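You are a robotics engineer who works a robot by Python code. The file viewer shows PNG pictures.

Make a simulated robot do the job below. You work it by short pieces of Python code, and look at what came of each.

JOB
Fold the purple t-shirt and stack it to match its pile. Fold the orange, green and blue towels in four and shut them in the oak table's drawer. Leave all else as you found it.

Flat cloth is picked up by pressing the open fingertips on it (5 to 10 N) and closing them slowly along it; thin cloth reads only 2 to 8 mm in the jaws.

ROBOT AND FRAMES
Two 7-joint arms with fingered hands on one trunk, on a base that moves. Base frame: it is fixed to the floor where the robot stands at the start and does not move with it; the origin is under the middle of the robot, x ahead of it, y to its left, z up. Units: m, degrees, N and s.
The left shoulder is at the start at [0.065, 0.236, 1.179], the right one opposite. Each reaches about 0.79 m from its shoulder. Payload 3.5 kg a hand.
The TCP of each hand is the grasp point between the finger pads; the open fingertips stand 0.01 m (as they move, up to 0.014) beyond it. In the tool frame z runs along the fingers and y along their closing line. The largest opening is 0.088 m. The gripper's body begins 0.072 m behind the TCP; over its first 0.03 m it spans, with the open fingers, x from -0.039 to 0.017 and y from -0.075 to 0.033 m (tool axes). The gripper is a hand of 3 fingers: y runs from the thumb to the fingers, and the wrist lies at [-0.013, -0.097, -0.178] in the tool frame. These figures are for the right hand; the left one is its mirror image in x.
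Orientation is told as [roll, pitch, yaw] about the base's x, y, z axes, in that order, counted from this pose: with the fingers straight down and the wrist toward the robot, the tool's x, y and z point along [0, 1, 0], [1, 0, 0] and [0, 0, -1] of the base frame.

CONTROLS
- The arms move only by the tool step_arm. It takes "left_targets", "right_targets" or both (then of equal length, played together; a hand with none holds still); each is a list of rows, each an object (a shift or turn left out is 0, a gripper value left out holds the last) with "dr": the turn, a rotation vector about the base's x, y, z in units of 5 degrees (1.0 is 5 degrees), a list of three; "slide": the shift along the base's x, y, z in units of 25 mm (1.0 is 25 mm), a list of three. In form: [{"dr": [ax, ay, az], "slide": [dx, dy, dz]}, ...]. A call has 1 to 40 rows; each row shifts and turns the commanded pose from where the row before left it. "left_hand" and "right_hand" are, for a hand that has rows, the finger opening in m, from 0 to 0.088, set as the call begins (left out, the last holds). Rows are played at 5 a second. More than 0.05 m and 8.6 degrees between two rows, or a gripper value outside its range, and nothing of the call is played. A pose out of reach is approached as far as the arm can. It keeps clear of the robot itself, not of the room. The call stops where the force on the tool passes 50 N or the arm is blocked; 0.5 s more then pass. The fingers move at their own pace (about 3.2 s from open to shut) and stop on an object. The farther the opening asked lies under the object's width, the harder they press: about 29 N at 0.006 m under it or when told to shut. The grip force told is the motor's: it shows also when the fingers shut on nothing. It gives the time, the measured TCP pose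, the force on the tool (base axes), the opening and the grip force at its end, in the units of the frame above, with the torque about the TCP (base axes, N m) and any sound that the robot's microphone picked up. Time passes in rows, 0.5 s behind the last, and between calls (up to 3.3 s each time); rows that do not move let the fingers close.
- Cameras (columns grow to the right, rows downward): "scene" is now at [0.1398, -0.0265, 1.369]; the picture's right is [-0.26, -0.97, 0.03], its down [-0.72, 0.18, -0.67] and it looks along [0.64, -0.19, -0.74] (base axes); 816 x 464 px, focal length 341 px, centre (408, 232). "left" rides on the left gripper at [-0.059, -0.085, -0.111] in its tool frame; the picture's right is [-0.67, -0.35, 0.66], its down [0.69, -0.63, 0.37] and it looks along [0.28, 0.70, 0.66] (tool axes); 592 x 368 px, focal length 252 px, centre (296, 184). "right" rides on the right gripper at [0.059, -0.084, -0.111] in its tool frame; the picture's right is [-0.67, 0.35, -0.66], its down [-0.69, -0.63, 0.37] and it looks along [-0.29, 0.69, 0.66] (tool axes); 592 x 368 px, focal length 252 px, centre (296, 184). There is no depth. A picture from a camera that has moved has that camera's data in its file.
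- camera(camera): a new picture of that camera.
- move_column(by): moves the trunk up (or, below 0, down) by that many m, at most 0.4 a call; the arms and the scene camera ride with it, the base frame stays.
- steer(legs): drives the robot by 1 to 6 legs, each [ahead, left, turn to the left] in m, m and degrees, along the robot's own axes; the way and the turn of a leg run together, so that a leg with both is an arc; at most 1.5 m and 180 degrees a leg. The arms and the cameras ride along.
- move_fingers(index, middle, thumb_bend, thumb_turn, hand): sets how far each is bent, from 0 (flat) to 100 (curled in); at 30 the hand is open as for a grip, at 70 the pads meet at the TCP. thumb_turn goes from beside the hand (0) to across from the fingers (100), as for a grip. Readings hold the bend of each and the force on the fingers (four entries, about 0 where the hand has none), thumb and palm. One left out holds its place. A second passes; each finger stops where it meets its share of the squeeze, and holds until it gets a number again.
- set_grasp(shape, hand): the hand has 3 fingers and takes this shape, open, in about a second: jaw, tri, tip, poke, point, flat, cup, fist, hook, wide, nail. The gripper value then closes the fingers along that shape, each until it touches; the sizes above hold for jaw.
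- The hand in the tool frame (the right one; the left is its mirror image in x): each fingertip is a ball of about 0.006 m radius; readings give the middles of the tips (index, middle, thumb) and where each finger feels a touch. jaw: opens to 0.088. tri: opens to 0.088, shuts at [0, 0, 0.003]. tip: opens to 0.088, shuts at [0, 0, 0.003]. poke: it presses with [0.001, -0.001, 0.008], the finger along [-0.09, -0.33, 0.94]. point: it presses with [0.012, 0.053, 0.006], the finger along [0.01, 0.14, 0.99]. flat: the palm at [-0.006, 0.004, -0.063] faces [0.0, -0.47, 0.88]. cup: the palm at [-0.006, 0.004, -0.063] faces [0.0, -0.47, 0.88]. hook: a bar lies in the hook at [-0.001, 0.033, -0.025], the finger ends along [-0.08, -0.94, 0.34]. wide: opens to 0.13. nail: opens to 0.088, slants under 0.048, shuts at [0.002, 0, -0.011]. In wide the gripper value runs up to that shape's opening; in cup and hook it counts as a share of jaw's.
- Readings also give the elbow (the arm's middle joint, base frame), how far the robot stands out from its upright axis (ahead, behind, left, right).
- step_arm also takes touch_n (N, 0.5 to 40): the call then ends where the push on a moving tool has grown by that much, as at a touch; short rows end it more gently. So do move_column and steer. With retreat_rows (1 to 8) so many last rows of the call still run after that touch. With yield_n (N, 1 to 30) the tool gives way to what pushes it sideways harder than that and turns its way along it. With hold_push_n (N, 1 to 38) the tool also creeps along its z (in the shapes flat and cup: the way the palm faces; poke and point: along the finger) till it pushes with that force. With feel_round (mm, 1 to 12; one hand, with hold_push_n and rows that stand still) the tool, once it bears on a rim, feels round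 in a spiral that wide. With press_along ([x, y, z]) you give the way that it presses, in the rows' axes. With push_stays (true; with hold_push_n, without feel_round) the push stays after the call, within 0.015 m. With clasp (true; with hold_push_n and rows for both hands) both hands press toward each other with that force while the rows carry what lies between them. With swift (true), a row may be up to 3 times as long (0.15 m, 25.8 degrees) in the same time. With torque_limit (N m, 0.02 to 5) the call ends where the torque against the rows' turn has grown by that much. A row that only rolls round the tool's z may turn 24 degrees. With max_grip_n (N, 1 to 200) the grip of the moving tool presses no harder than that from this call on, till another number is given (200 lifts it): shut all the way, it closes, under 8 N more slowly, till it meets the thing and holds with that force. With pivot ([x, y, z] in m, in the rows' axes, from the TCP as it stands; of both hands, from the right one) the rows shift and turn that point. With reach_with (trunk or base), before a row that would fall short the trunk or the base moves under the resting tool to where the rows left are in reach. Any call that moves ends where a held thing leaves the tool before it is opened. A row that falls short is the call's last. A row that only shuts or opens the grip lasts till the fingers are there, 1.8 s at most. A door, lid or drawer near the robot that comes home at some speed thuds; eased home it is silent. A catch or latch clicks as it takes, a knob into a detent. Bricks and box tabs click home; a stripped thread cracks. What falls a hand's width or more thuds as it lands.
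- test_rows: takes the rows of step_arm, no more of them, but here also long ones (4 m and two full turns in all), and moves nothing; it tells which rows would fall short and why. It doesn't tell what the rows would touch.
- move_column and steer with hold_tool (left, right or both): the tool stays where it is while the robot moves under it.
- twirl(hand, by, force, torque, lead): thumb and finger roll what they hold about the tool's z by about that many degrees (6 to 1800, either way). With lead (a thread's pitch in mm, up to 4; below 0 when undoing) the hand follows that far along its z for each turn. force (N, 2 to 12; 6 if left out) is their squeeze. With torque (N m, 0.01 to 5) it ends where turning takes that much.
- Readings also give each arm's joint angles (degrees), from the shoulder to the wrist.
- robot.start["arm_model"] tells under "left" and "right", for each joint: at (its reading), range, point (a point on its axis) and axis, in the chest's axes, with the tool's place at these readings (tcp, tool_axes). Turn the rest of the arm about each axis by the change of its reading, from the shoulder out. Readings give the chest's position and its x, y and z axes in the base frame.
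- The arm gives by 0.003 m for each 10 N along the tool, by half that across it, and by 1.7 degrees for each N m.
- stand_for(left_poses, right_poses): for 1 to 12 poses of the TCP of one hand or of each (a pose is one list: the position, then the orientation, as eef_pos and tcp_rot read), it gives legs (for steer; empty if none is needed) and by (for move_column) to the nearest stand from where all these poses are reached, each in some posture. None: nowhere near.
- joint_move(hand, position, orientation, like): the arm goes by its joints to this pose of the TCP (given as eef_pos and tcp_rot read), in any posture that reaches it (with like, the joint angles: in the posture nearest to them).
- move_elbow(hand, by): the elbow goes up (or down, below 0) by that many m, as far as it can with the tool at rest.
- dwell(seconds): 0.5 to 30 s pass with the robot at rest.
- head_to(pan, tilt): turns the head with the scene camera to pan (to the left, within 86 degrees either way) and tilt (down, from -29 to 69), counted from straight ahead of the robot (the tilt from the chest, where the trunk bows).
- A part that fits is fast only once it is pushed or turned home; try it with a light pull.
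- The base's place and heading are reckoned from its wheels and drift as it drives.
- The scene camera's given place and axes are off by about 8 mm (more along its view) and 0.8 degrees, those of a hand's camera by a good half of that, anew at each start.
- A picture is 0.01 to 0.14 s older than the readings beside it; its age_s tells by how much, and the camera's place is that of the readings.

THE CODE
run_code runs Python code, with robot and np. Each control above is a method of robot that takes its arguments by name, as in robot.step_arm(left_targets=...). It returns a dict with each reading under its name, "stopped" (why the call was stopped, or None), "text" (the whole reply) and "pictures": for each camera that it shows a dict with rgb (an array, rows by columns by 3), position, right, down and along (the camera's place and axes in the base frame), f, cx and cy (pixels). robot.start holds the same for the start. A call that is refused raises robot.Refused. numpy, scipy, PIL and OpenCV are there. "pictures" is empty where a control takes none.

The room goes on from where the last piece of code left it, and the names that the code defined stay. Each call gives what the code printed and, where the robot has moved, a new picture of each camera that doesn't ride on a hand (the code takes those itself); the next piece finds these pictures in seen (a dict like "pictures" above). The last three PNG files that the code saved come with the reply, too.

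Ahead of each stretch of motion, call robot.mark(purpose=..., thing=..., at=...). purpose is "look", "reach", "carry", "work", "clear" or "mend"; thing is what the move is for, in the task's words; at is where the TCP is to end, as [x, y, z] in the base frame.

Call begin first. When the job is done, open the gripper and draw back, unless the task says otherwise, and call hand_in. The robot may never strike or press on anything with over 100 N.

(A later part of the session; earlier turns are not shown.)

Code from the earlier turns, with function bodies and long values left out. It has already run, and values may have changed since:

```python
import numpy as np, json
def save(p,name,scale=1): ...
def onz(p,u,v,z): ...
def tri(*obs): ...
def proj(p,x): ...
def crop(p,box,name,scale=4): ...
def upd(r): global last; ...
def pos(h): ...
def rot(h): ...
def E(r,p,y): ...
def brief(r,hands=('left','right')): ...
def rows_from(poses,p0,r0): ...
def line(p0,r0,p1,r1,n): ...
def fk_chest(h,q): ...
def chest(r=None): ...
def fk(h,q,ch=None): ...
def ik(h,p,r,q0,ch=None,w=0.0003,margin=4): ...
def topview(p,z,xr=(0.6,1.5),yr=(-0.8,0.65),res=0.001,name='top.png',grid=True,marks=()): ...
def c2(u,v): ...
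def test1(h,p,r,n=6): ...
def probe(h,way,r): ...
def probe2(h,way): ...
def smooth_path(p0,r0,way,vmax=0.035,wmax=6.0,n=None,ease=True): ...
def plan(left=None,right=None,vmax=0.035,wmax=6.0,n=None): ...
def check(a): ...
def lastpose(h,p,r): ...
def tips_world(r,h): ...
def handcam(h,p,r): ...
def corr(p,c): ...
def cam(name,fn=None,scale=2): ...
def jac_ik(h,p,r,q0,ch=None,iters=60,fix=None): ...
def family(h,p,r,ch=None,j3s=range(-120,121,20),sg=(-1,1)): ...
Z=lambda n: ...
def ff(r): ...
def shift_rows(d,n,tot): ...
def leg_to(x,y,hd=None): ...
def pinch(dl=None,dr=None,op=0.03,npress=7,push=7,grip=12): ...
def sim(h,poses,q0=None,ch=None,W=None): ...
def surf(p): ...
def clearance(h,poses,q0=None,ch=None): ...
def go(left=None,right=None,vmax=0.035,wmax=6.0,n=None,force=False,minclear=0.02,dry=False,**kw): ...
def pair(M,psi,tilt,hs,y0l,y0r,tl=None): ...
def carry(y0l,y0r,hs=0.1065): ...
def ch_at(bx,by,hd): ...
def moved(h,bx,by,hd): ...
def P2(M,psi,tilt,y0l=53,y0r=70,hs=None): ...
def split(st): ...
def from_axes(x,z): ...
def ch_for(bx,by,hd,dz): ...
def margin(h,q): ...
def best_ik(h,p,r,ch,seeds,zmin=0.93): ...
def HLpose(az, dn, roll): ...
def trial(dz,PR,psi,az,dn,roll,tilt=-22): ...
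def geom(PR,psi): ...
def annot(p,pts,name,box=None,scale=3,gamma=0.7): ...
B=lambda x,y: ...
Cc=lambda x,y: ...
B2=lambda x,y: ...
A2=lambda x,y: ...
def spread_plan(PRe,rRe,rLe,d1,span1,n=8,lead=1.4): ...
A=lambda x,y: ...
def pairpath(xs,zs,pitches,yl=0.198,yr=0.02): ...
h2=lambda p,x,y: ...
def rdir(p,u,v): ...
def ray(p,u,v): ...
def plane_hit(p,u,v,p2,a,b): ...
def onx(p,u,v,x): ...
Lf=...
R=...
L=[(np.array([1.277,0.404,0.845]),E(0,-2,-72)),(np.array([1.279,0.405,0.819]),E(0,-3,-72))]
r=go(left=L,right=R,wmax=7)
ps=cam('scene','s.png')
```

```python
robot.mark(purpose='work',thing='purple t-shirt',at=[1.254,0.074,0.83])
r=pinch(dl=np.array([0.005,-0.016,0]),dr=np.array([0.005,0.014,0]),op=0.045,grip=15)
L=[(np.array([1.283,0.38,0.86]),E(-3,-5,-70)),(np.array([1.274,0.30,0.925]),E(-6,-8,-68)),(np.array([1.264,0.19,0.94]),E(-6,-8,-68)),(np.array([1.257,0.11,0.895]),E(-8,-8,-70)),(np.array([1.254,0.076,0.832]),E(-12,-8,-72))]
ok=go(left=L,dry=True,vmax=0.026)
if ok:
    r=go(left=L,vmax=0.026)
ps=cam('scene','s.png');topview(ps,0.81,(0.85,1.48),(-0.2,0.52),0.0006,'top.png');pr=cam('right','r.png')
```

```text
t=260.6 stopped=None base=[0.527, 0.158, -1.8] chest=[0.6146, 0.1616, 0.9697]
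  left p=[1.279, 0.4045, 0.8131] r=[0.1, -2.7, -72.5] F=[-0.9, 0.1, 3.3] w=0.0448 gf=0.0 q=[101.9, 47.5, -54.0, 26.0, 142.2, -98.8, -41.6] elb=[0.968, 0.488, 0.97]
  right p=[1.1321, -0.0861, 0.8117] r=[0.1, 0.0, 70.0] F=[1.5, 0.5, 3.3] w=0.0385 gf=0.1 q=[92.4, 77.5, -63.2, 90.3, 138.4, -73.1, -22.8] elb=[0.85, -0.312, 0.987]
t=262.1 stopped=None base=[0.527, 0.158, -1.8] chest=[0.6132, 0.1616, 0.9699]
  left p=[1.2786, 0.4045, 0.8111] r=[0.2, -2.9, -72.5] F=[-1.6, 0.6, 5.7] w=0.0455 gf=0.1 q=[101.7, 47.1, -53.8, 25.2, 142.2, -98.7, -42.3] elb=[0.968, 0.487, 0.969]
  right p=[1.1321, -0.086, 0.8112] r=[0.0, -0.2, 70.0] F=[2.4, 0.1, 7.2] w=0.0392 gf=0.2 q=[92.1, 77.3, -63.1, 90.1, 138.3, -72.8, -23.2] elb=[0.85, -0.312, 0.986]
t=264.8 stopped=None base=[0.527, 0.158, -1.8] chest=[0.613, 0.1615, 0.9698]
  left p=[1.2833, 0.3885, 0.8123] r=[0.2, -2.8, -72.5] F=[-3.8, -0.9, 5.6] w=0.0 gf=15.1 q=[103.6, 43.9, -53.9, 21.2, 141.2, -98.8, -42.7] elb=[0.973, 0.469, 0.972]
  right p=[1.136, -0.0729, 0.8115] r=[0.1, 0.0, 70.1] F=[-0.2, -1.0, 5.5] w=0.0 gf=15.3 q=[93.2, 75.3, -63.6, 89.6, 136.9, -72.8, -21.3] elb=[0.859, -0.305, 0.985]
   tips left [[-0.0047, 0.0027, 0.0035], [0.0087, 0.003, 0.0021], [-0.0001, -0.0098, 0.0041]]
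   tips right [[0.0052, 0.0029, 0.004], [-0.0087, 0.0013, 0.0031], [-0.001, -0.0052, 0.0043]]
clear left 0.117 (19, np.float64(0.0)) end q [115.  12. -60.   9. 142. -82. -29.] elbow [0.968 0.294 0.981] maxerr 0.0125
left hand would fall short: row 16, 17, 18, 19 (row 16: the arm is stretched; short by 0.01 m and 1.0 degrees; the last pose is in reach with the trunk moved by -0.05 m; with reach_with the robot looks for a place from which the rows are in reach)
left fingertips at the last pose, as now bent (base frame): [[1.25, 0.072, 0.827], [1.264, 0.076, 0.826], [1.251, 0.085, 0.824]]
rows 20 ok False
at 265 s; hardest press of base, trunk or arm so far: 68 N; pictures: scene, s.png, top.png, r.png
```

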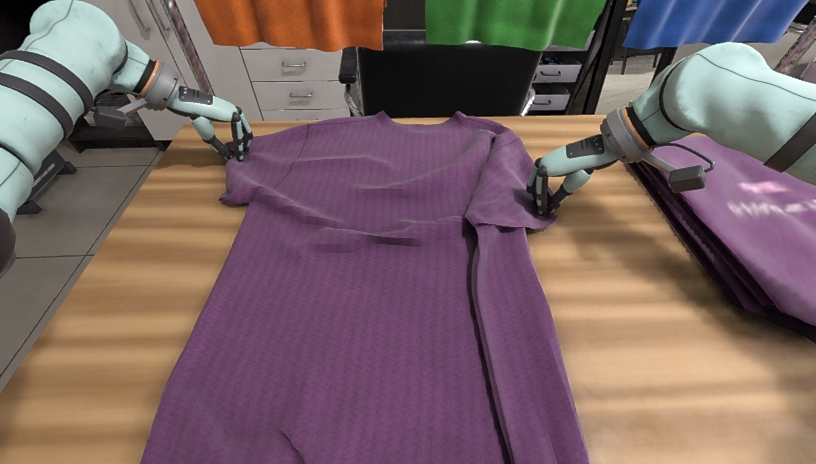

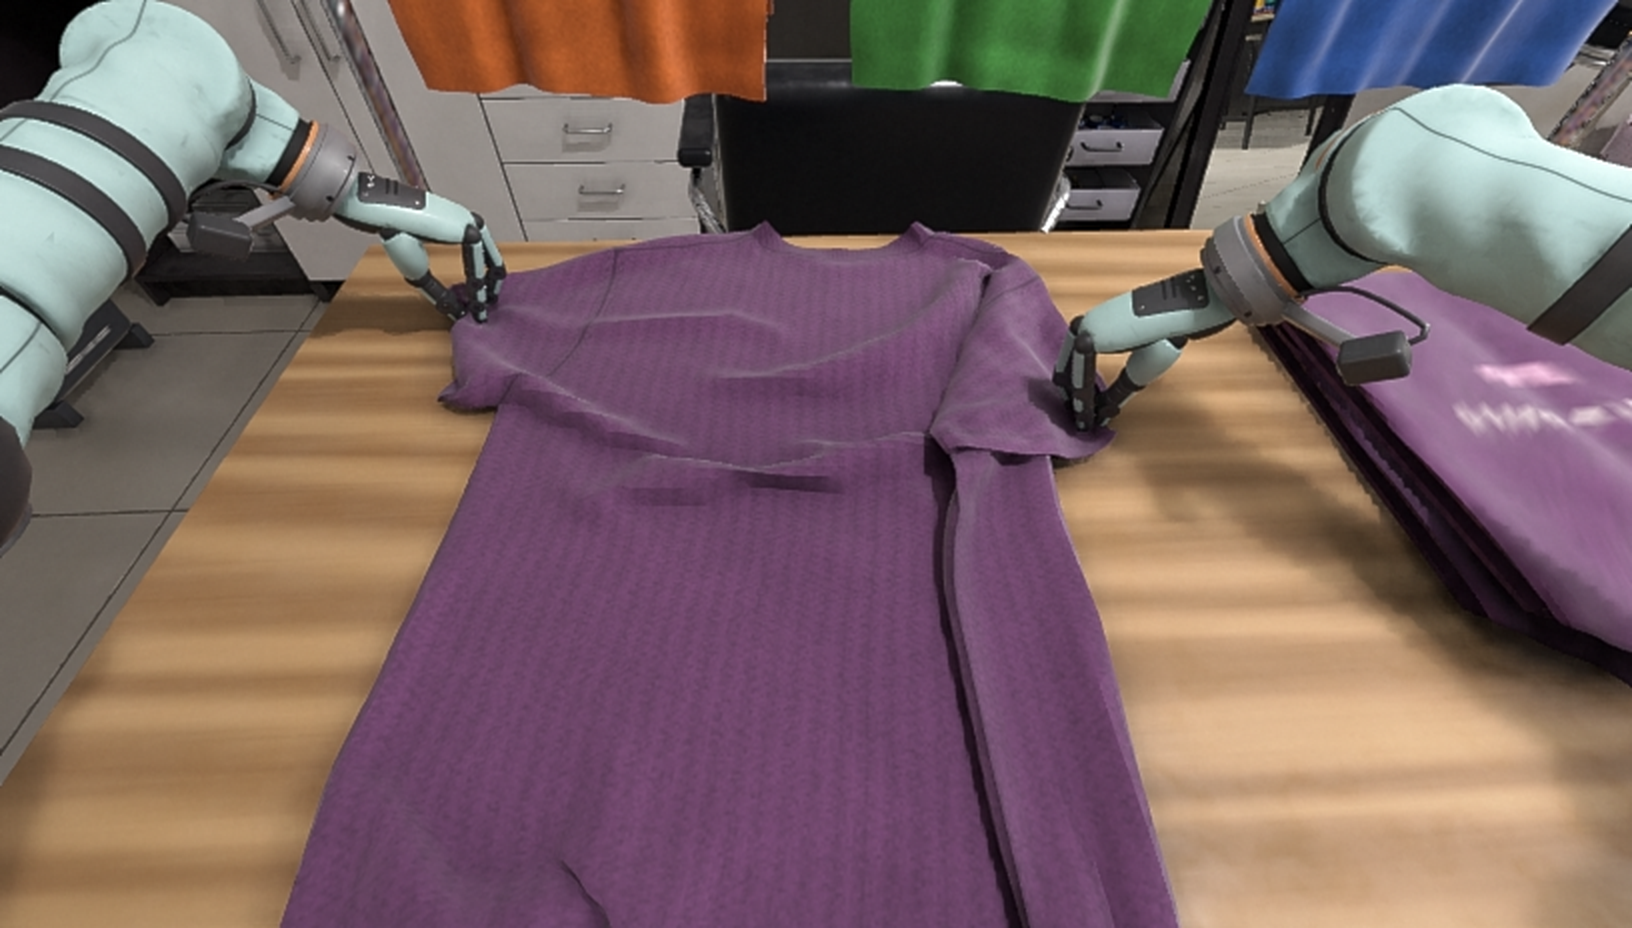

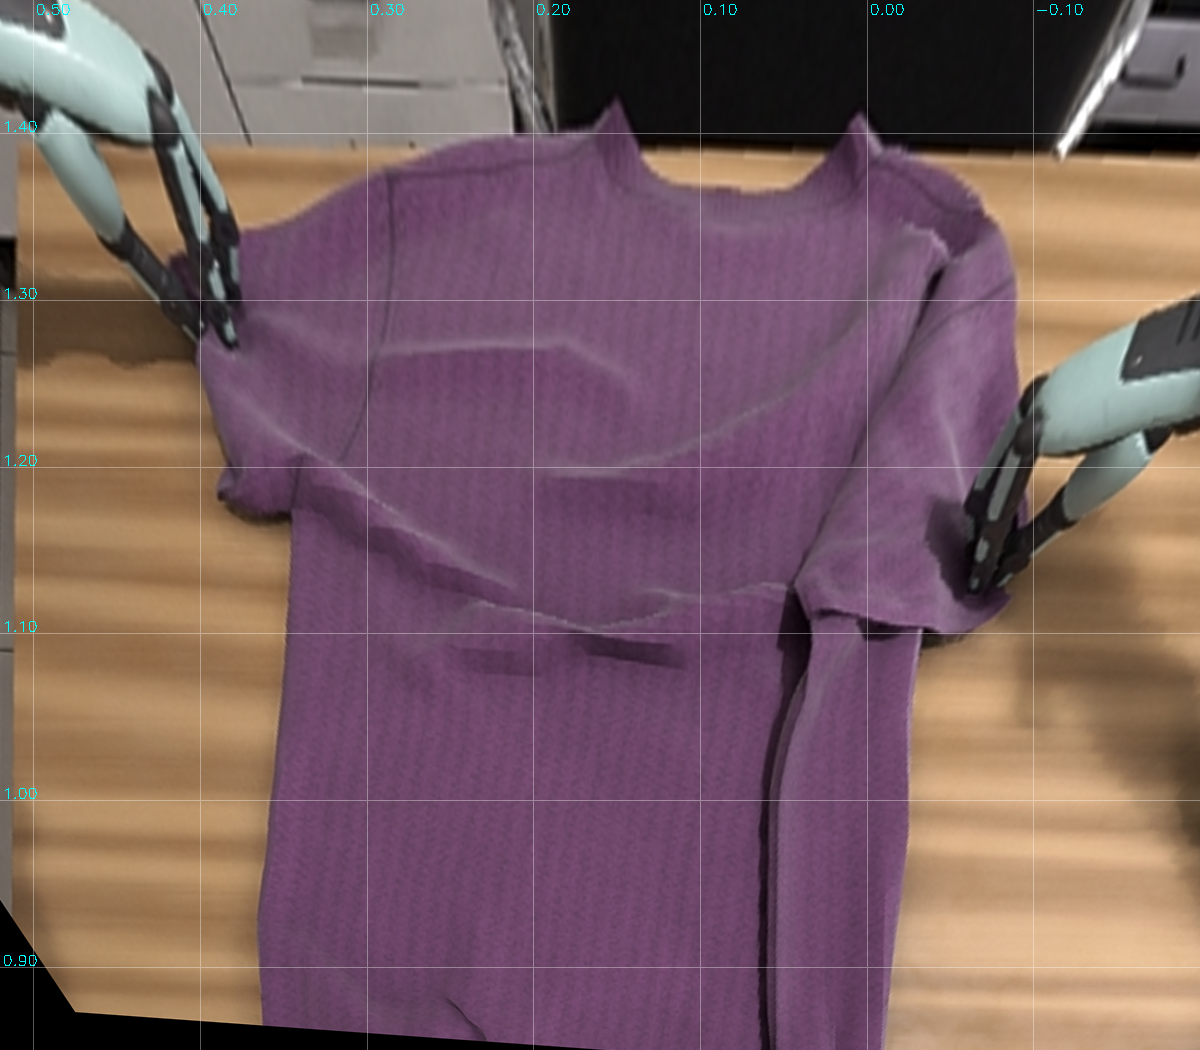

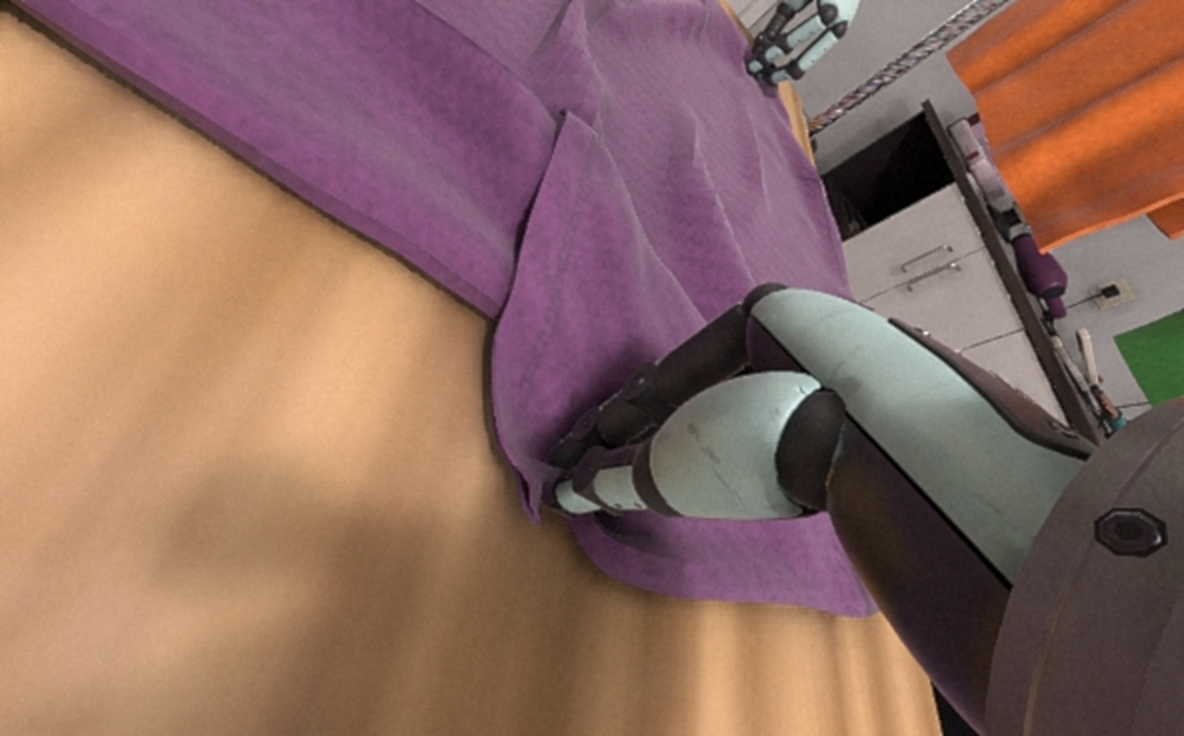

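```python
L=[(np.array([1.283,0.38,0.86]),E(0,-6,-70)),(np.array([1.274,0.30,0.925]),E(0,-12,-68)),(np.array([1.264,0.19,0.94]),E(0,-15,-68)),(np.array([1.257,0.11,0.895]),E(-3,-16,-68)),(np.array([1.254,0.076,0.832]),E(-5,-18,-70))]
robot.mark(purpose='work',thing='purple t-shirt',at=[1.254,0.076,0.832])
r=go(left=L,vmax=0.026)
ps=cam('scene','s.png');topview(ps,0.81,(0.85,1.48),(-0.2,0.52),0.0006,'top.png');pr=cam('right','r.png')
```

```text
t=270.1 stopped=None base=[0.527, 0.158, -1.8] chest=[0.6138, 0.1612, 0.9702]
  left p=[1.2548, 0.0752, 0.83] r=[-5.0, -18.1, -69.7] F=[-0.7, 0.6, 0.0] w=0.0 gf=14.9 q=[104.5, 25.2, -55.3, 40.7, 127.6, -63.4, -25.2] elb=[0.981, 0.373, 0.948]
at 270 s; hardest press of base, trunk or arm so far: 68 N; pictures: scene, s.png, top.png, r.png
```

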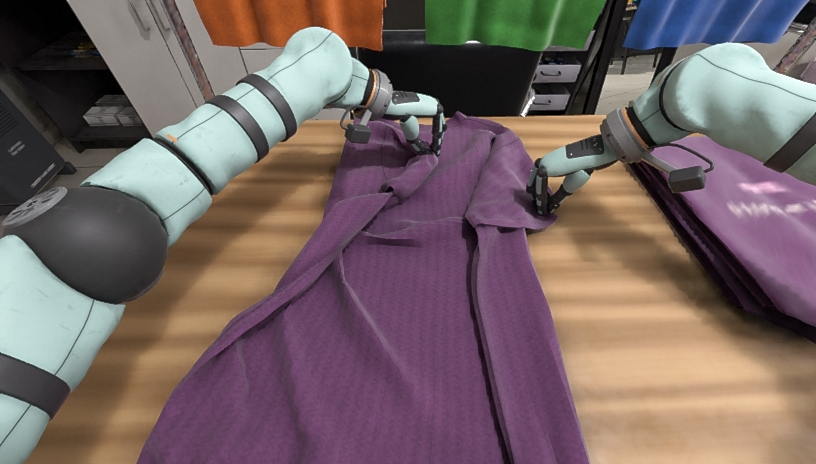

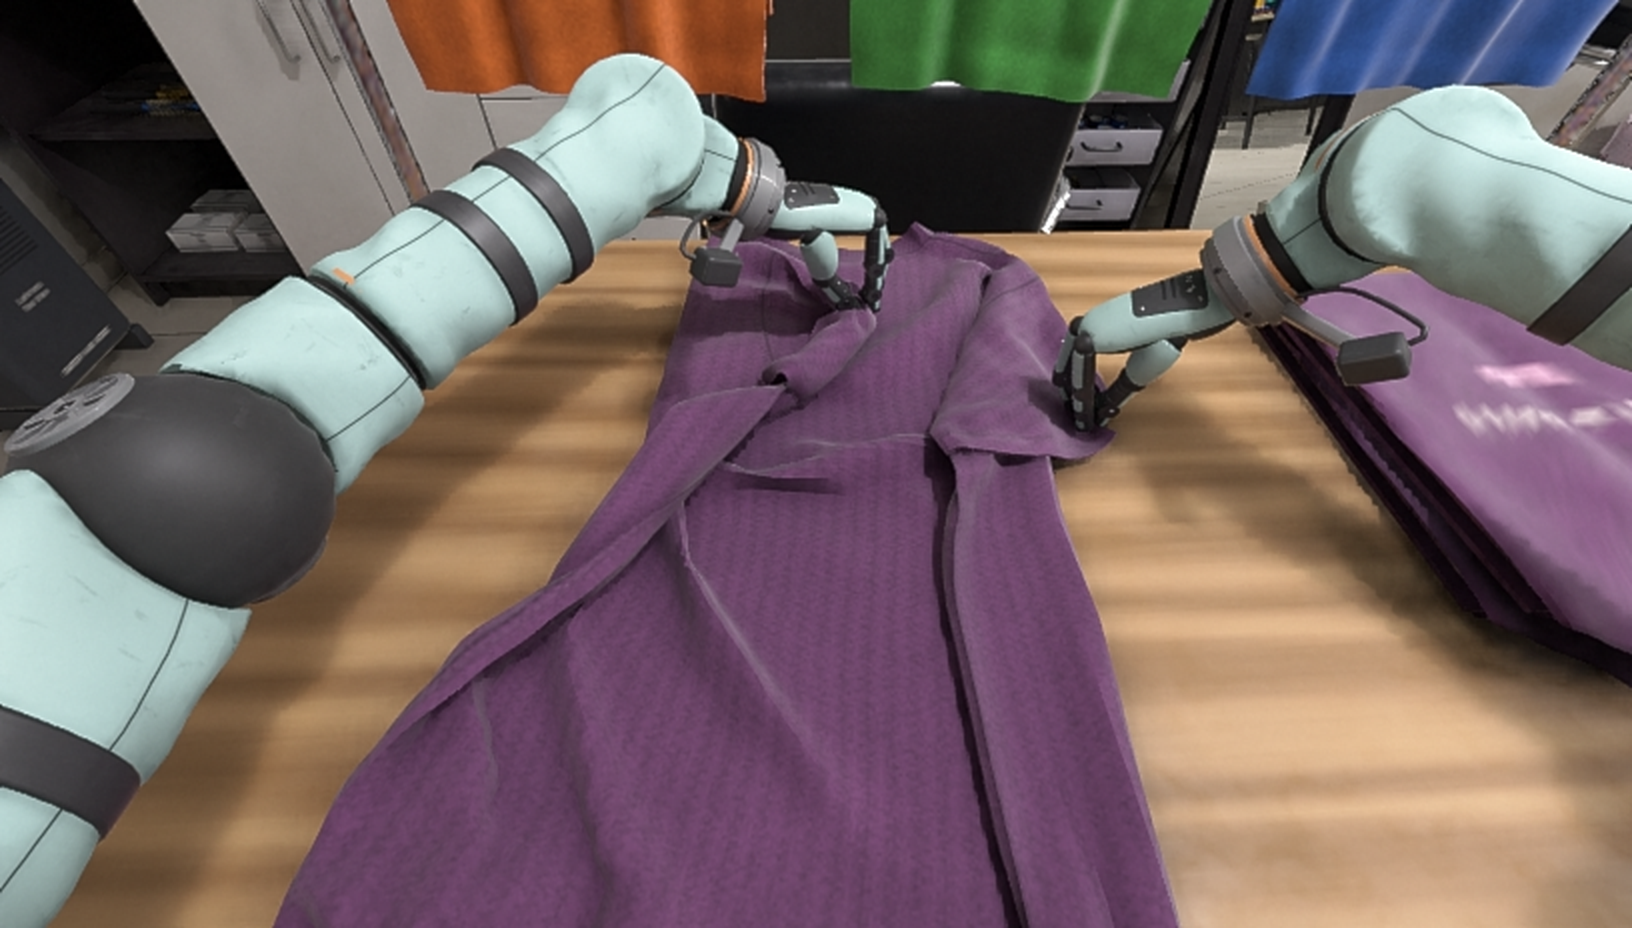

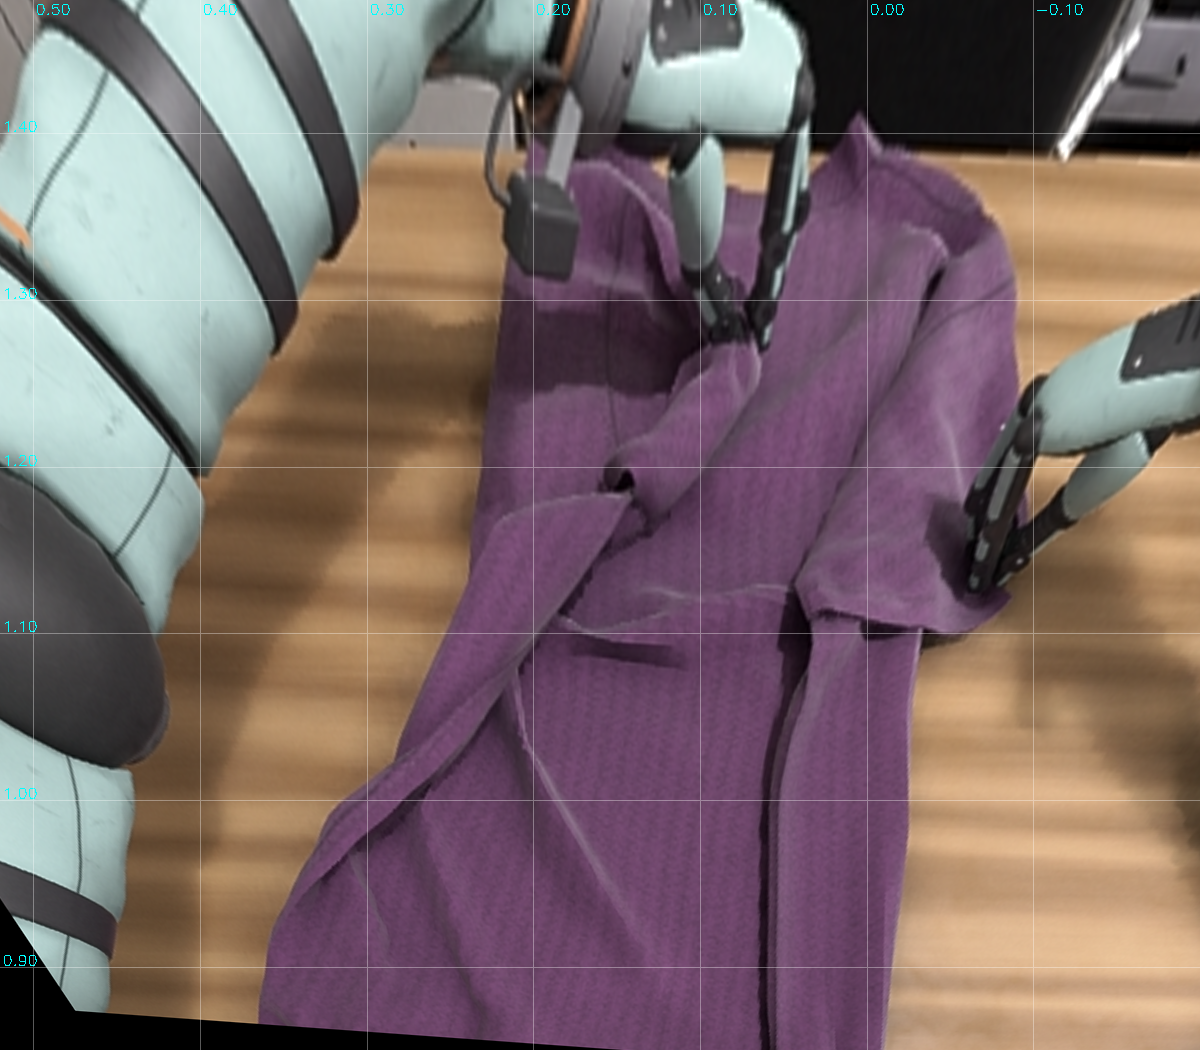

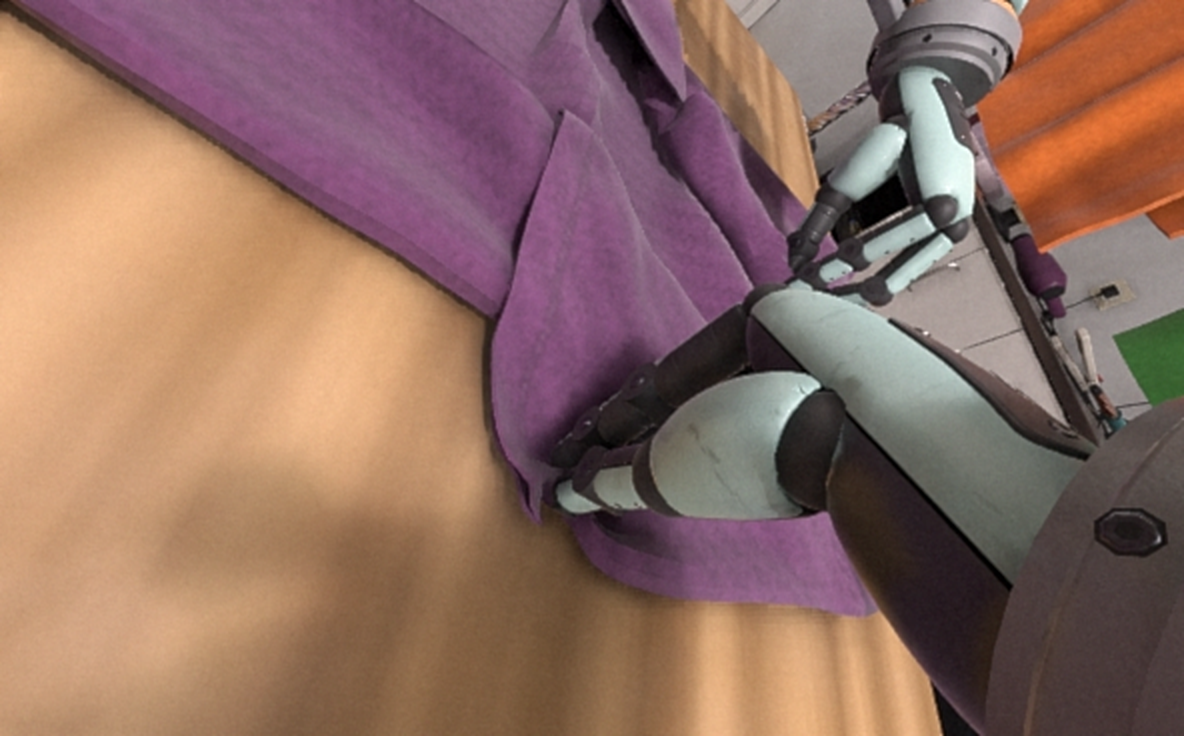

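```python
robot.mark(purpose='work',thing='purple t-shirt',at=[1.222,0.112,0.84])
r=upd(robot.step_arm(left_targets=shift_rows(np.array([0.0,-0.008,0.003]),4,5),left_hand=0.04));brief(r,['left'])
L=[(pos('left')+[-0.005,-0.008,0.045],E(-3,-18,-68)),(np.array([1.19,0.19,0.94]),E(0,-10,-66)),(np.array([1.08,0.33,0.94]),E(0,0,-70)),(np.array([1.06,0.355,0.925]),E(0,0,-72))]
R=[(np.array([1.138,-0.07,0.845]),E(0,0,70)),(np.array([1.16,-0.025,0.90]),E(3,0,68)),(np.array([1.195,0.05,0.905]),E(8,-3,64)),(np.array([1.215,0.095,0.87]),E(12,-5,62)),(np.array([1.222,0.112,0.842]),E(15,-6,60))]
r=go(left=L,right=R,n=19)
ps=cam('scene','s.png');topview(ps,0.815,(0.85,1.48),(-0.2,0.52),0.0006,'top.png');pl=cam('left','l.png')
```

```text
t=271.3 stopped=None base=[0.527, 0.158, -1.8] chest=[0.6138, 0.1611, 0.9702]
  left p=[1.2555, 0.068, 0.8322] r=[-5.0, -18.1, -69.6] F=[-2.7, 0.3, 1.4] w=0.0389 gf=0.1 q=[105.4, 23.7, -55.1, 38.5, 127.5, -63.6, -25.5] elb=[0.981, 0.365, 0.95]
t=276.2 stopped=None base=[0.527, 0.158, -1.8] chest=[0.6146, 0.1625, 0.9698]
  left p=[1.0594, 0.3549, 0.9257] r=[-0.2, 0.0, -72.3] F=[-1.3, 1.2, 0.5] w=0.0403 gf=0.1 q=[102.1, 89.6, -57.1, 109.6, 144.6, -80.1, -1.5] elb=[0.834, 0.644, 1.04]
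  right p=[1.2226, 0.112, 0.8399] r=[15.3, -5.9, 59.8] F=[-1.2, 0.2, 1.1] w=0.0 gf=14.9 q=[106.1, 41.3, -65.4, 54.0, 139.7, -74.9, -7.2] elb=[0.958, -0.15, 0.975]
at 276 s; hardest press of base, trunk or arm so far: 68 N; pictures: scene, s.png, top.png, l.png
```

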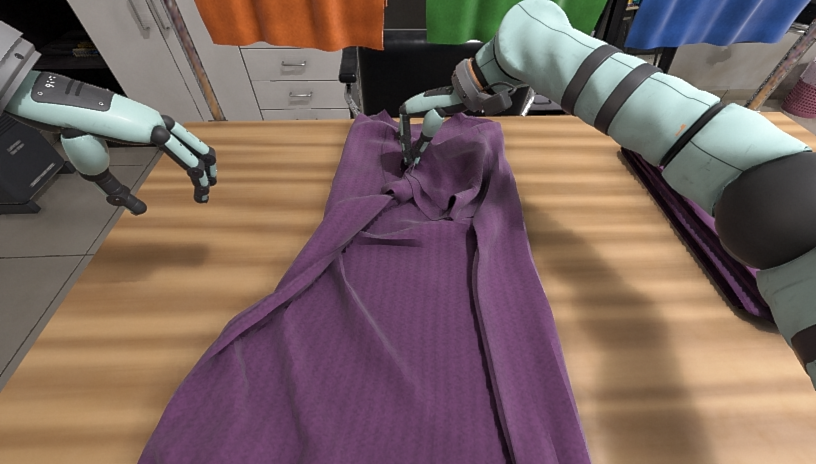

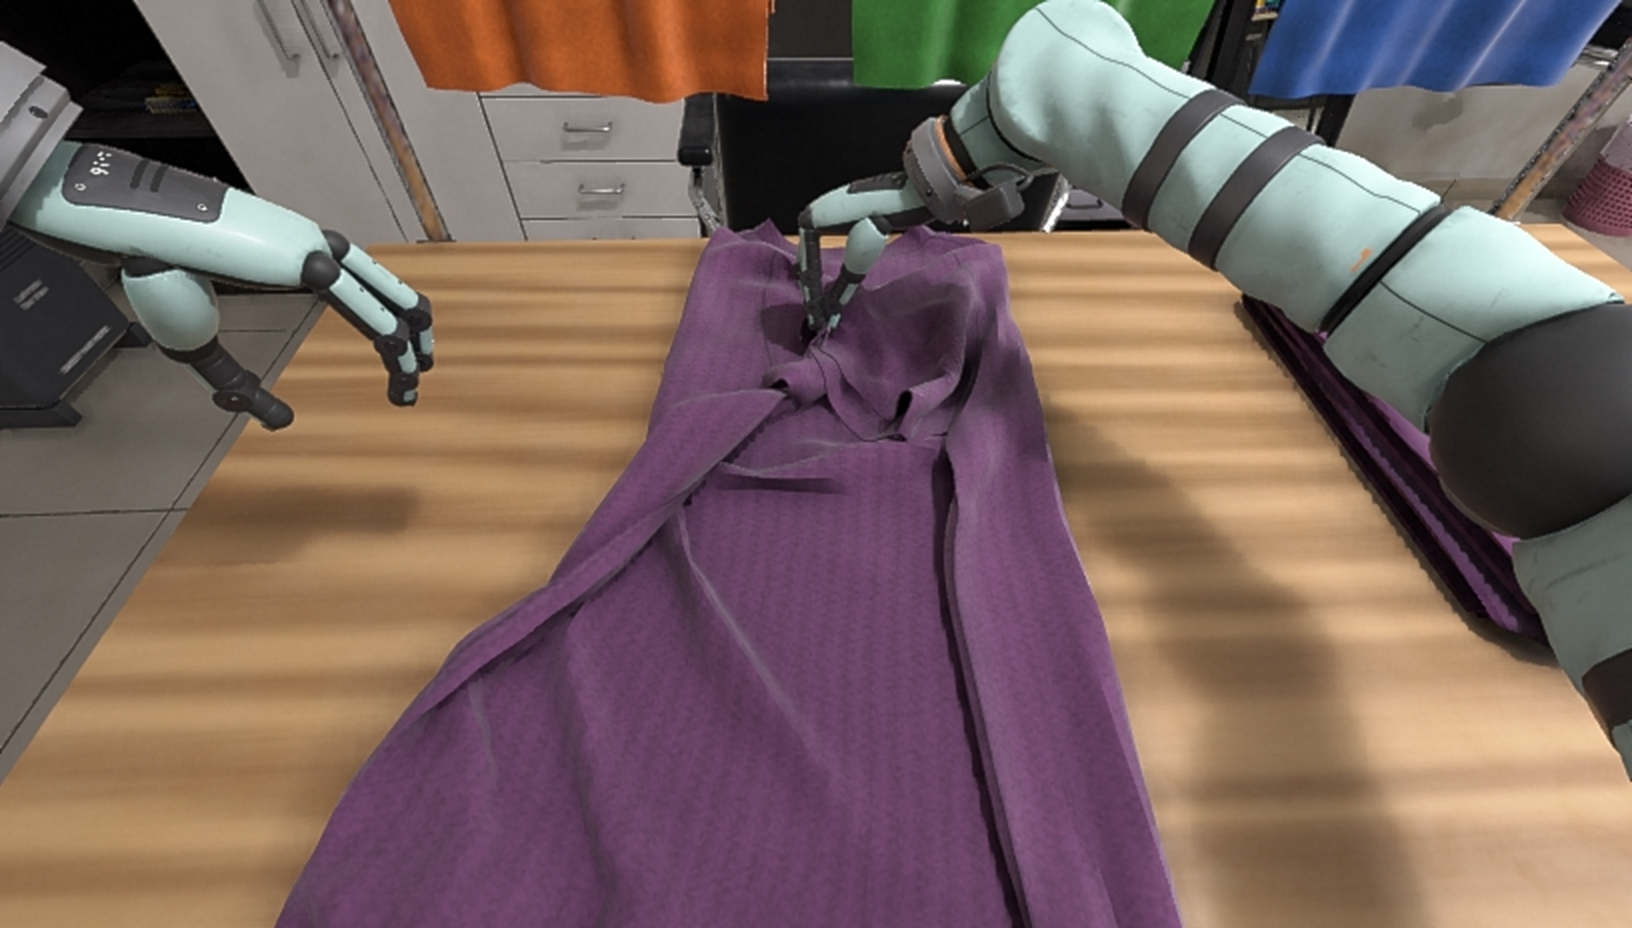

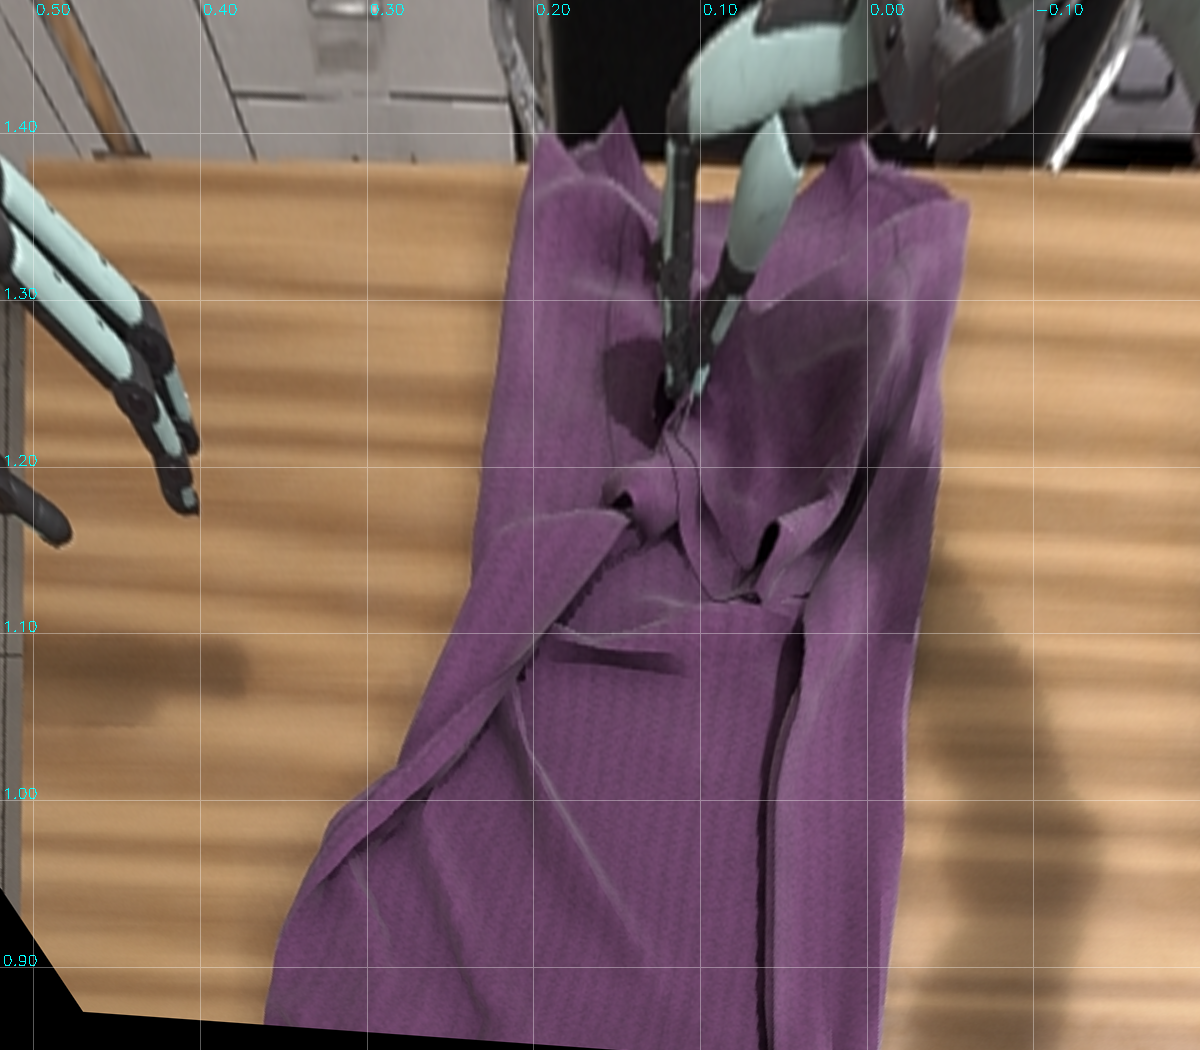

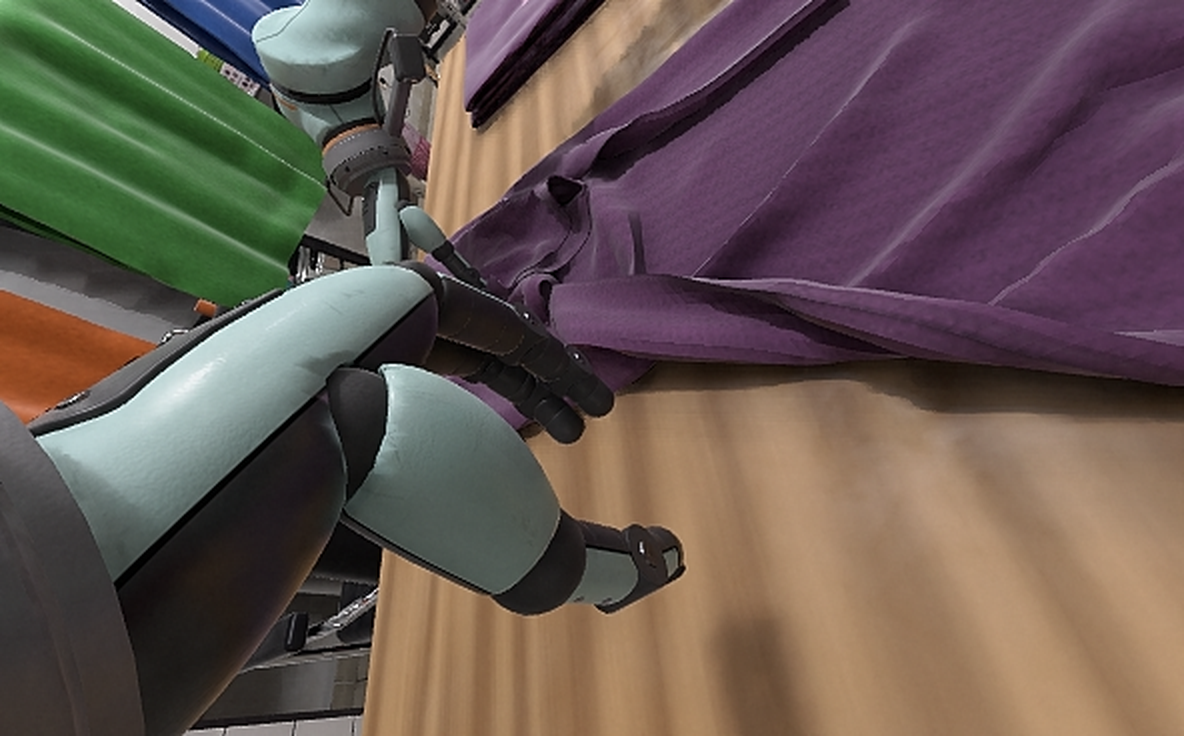

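```python
robot.mark(purpose='work',thing='purple t-shirt',at=[1.252,0.143,0.838])
r=go(right=[(np.array([1.252,0.143,0.838]),E(12,-12,58))],vmax=0.015)
ps=cam('scene');topview(ps,0.815,(1.0,1.45),(-0.12,0.32),0.0005,'a.png')
r=upd(robot.step_arm(right_targets=shift_rows(np.array([0.002,0.006,0.003]),4,5),right_hand=0.04));brief(r,['right'])
robot.mark(purpose='reach',thing='purple t-shirt',at=[1.05,0.0,0.925])
r=go(right=[(pos('right')+[-0.002,0.004,0.045],E(10,-12,58)),(np.array([1.16,0.07,0.935]),E(3,-5,55)),(np.array([1.05,0.0,0.925]),E(0,0,50))])
ps=cam('scene','s.png');topview(ps,0.815,(1.0,1.45),(-0.12,0.32),0.0005,'top.png');
```

```text
t=277.7 stopped=None base=[0.527, 0.158, -1.8] chest=[0.6145, 0.1626, 0.9698]
  right p=[1.2514, 0.1429, 0.8373] r=[11.8, -11.9, 58.1] F=[-1.0, 0.2, 0.6] w=0.0 gf=14.5 q=[105.7, 35.8, -63.4, 48.5, 134.5, -66.7, -13.2] elb=[0.963, -0.124, 0.966]
t=278.8 stopped=None base=[0.527, 0.158, -1.8] chest=[0.6146, 0.1629, 0.9698]
  right p=[1.2537, 0.1496, 0.8411] r=[11.8, -11.9, 58.1] F=[-1.3, 0.3, -0.3] w=0.0396 gf=0.1 q=[106.6, 34.4, -63.2, 46.5, 134.6, -67.3, -13.2] elb=[0.965, -0.116, 0.968]
t=281.8 stopped=None base=[0.527, 0.158, -1.8] chest=[0.6139, 0.1622, 0.97]
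  right p=[1.0495, -0.001, 0.9248] r=[0.1, -0.1, 50.3] F=[0.7, -0.3, 0.8] w=0.0396 gf=0.0 q=[118.1, 85.4, -72.8, 118.1, 124.5, -68.7, 28.9] elb=[0.822, -0.313, 1.068]
at 282 s; hardest press of base, trunk or arm so far: 68 N; pictures: scene, a.png, s.png, top.png
```

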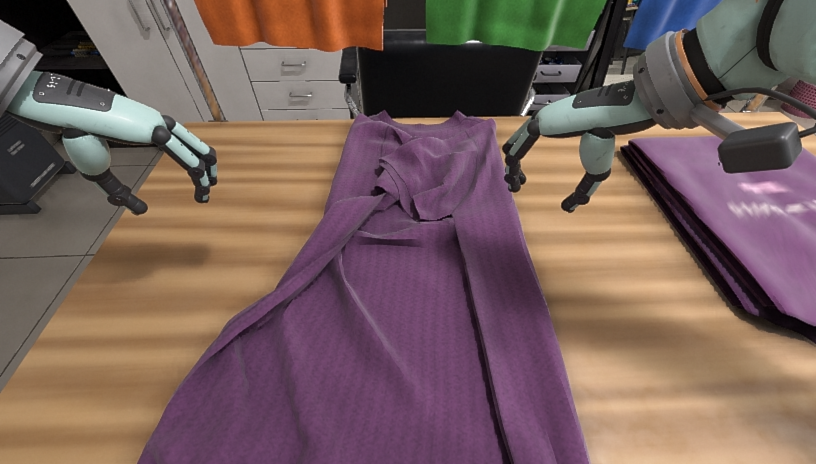

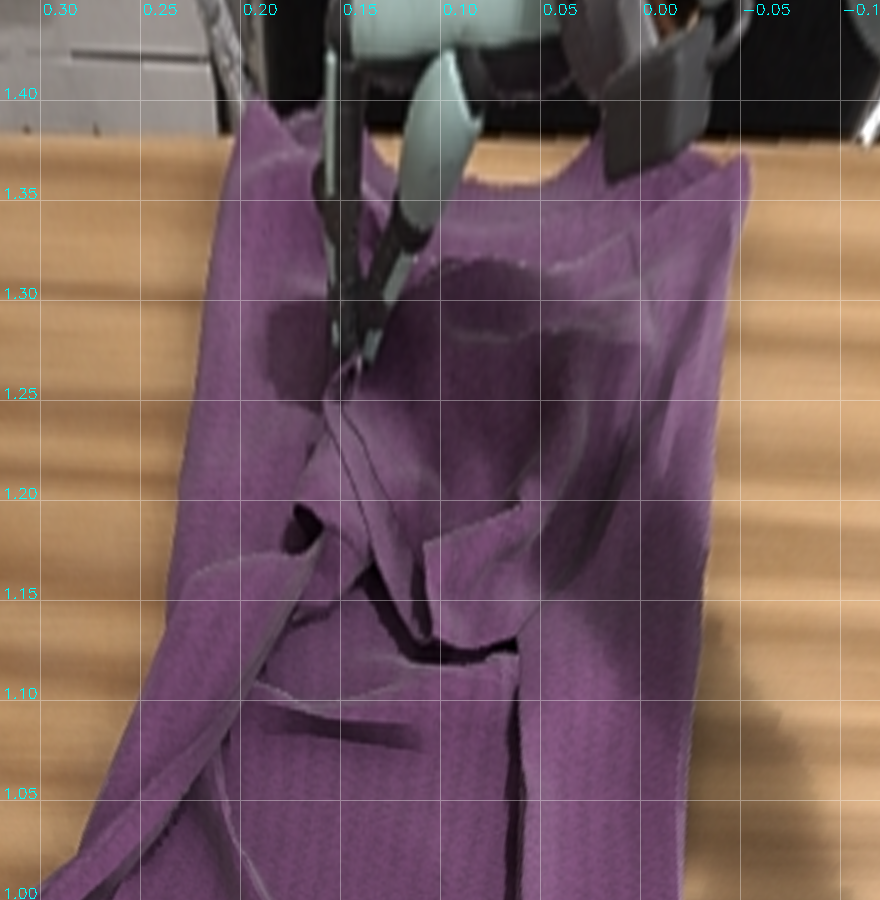

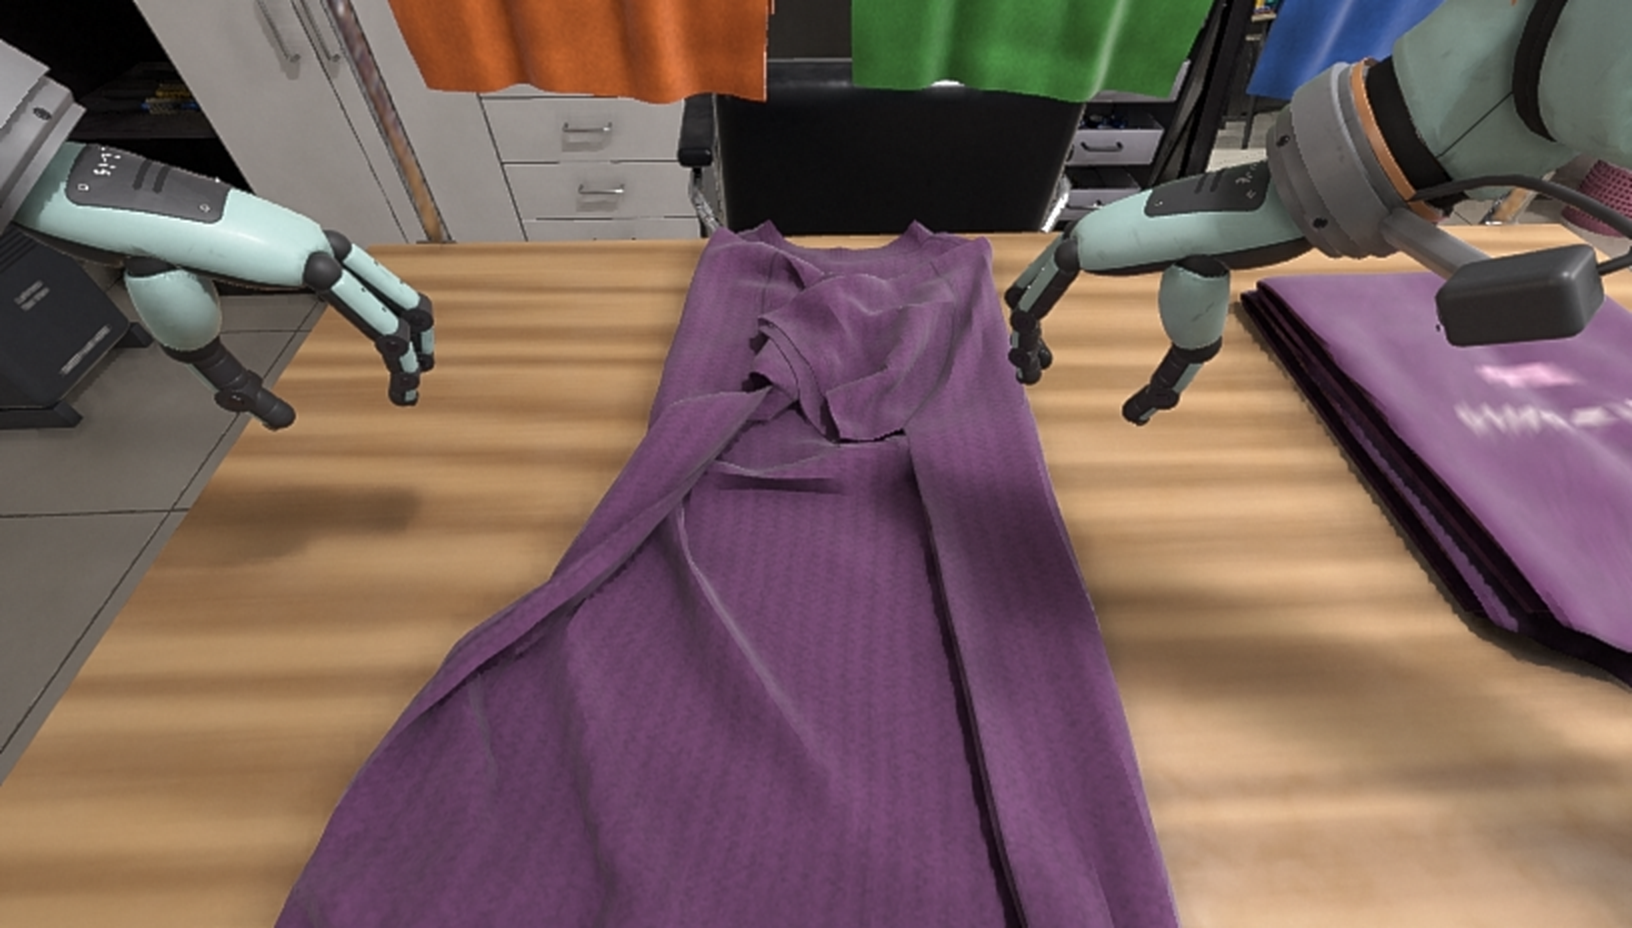

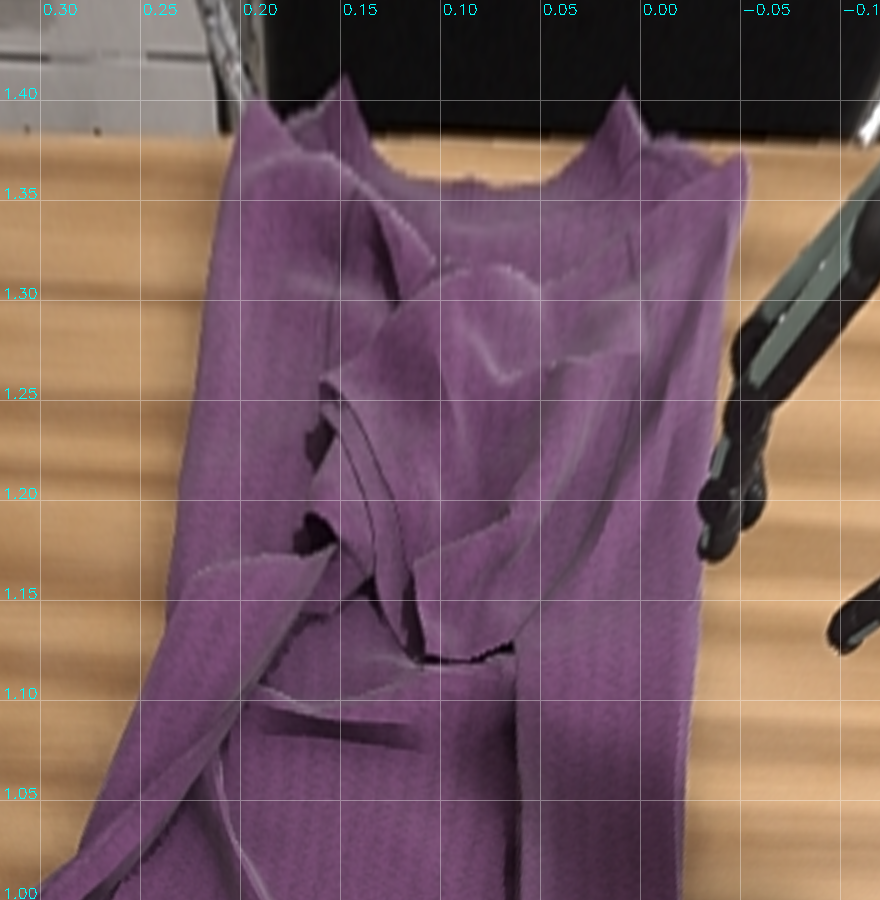

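```python
pl=cam('left','l.png');pr=cam('right','r.png');ps_far=ps;pl_far=pl;pr_far=pr
robot.mark(purpose='reach',thing='purple t-shirt',at=[0.84,0.355,0.925])
r=upd(robot.steer(legs=[leg_to(0.31,0.165)]));brief(r)
ps=cam('scene','s.png');pl=cam('left');pr=cam('right');topview(ps,0.808,(0.70,1.20),(-0.1,0.45),0.0005,'top.png');
```

```text
t=284.1 stopped=None base=[0.3024, 0.1757, -1.5] chest=[0.3939, 0.1693, 0.9699]
  left p=[0.838, 0.366, 0.9249] r=[-0.2, 0.0, -71.7] F=[1.1, -0.5, -0.6] w=0.0403 gf=0.0 q=[101.9, 89.5, -57.2, 109.4, 144.5, -80.0, -1.6] elb=[0.61, 0.653, 1.04]
  right p=[0.8313, 0.0104, 0.9245] r=[0.1, -0.1, 50.8] F=[-0.9, 0.8, -0.3] w=0.0396 gf=0.0 q=[118.1, 85.4, -72.8, 118.0, 124.6, -68.8, 28.9] elb=[0.607, -0.304, 1.068]
at 284 s; hardest press of base, trunk or arm so far: 68 N; pictures: scene, r.png, s.png, top.png
```

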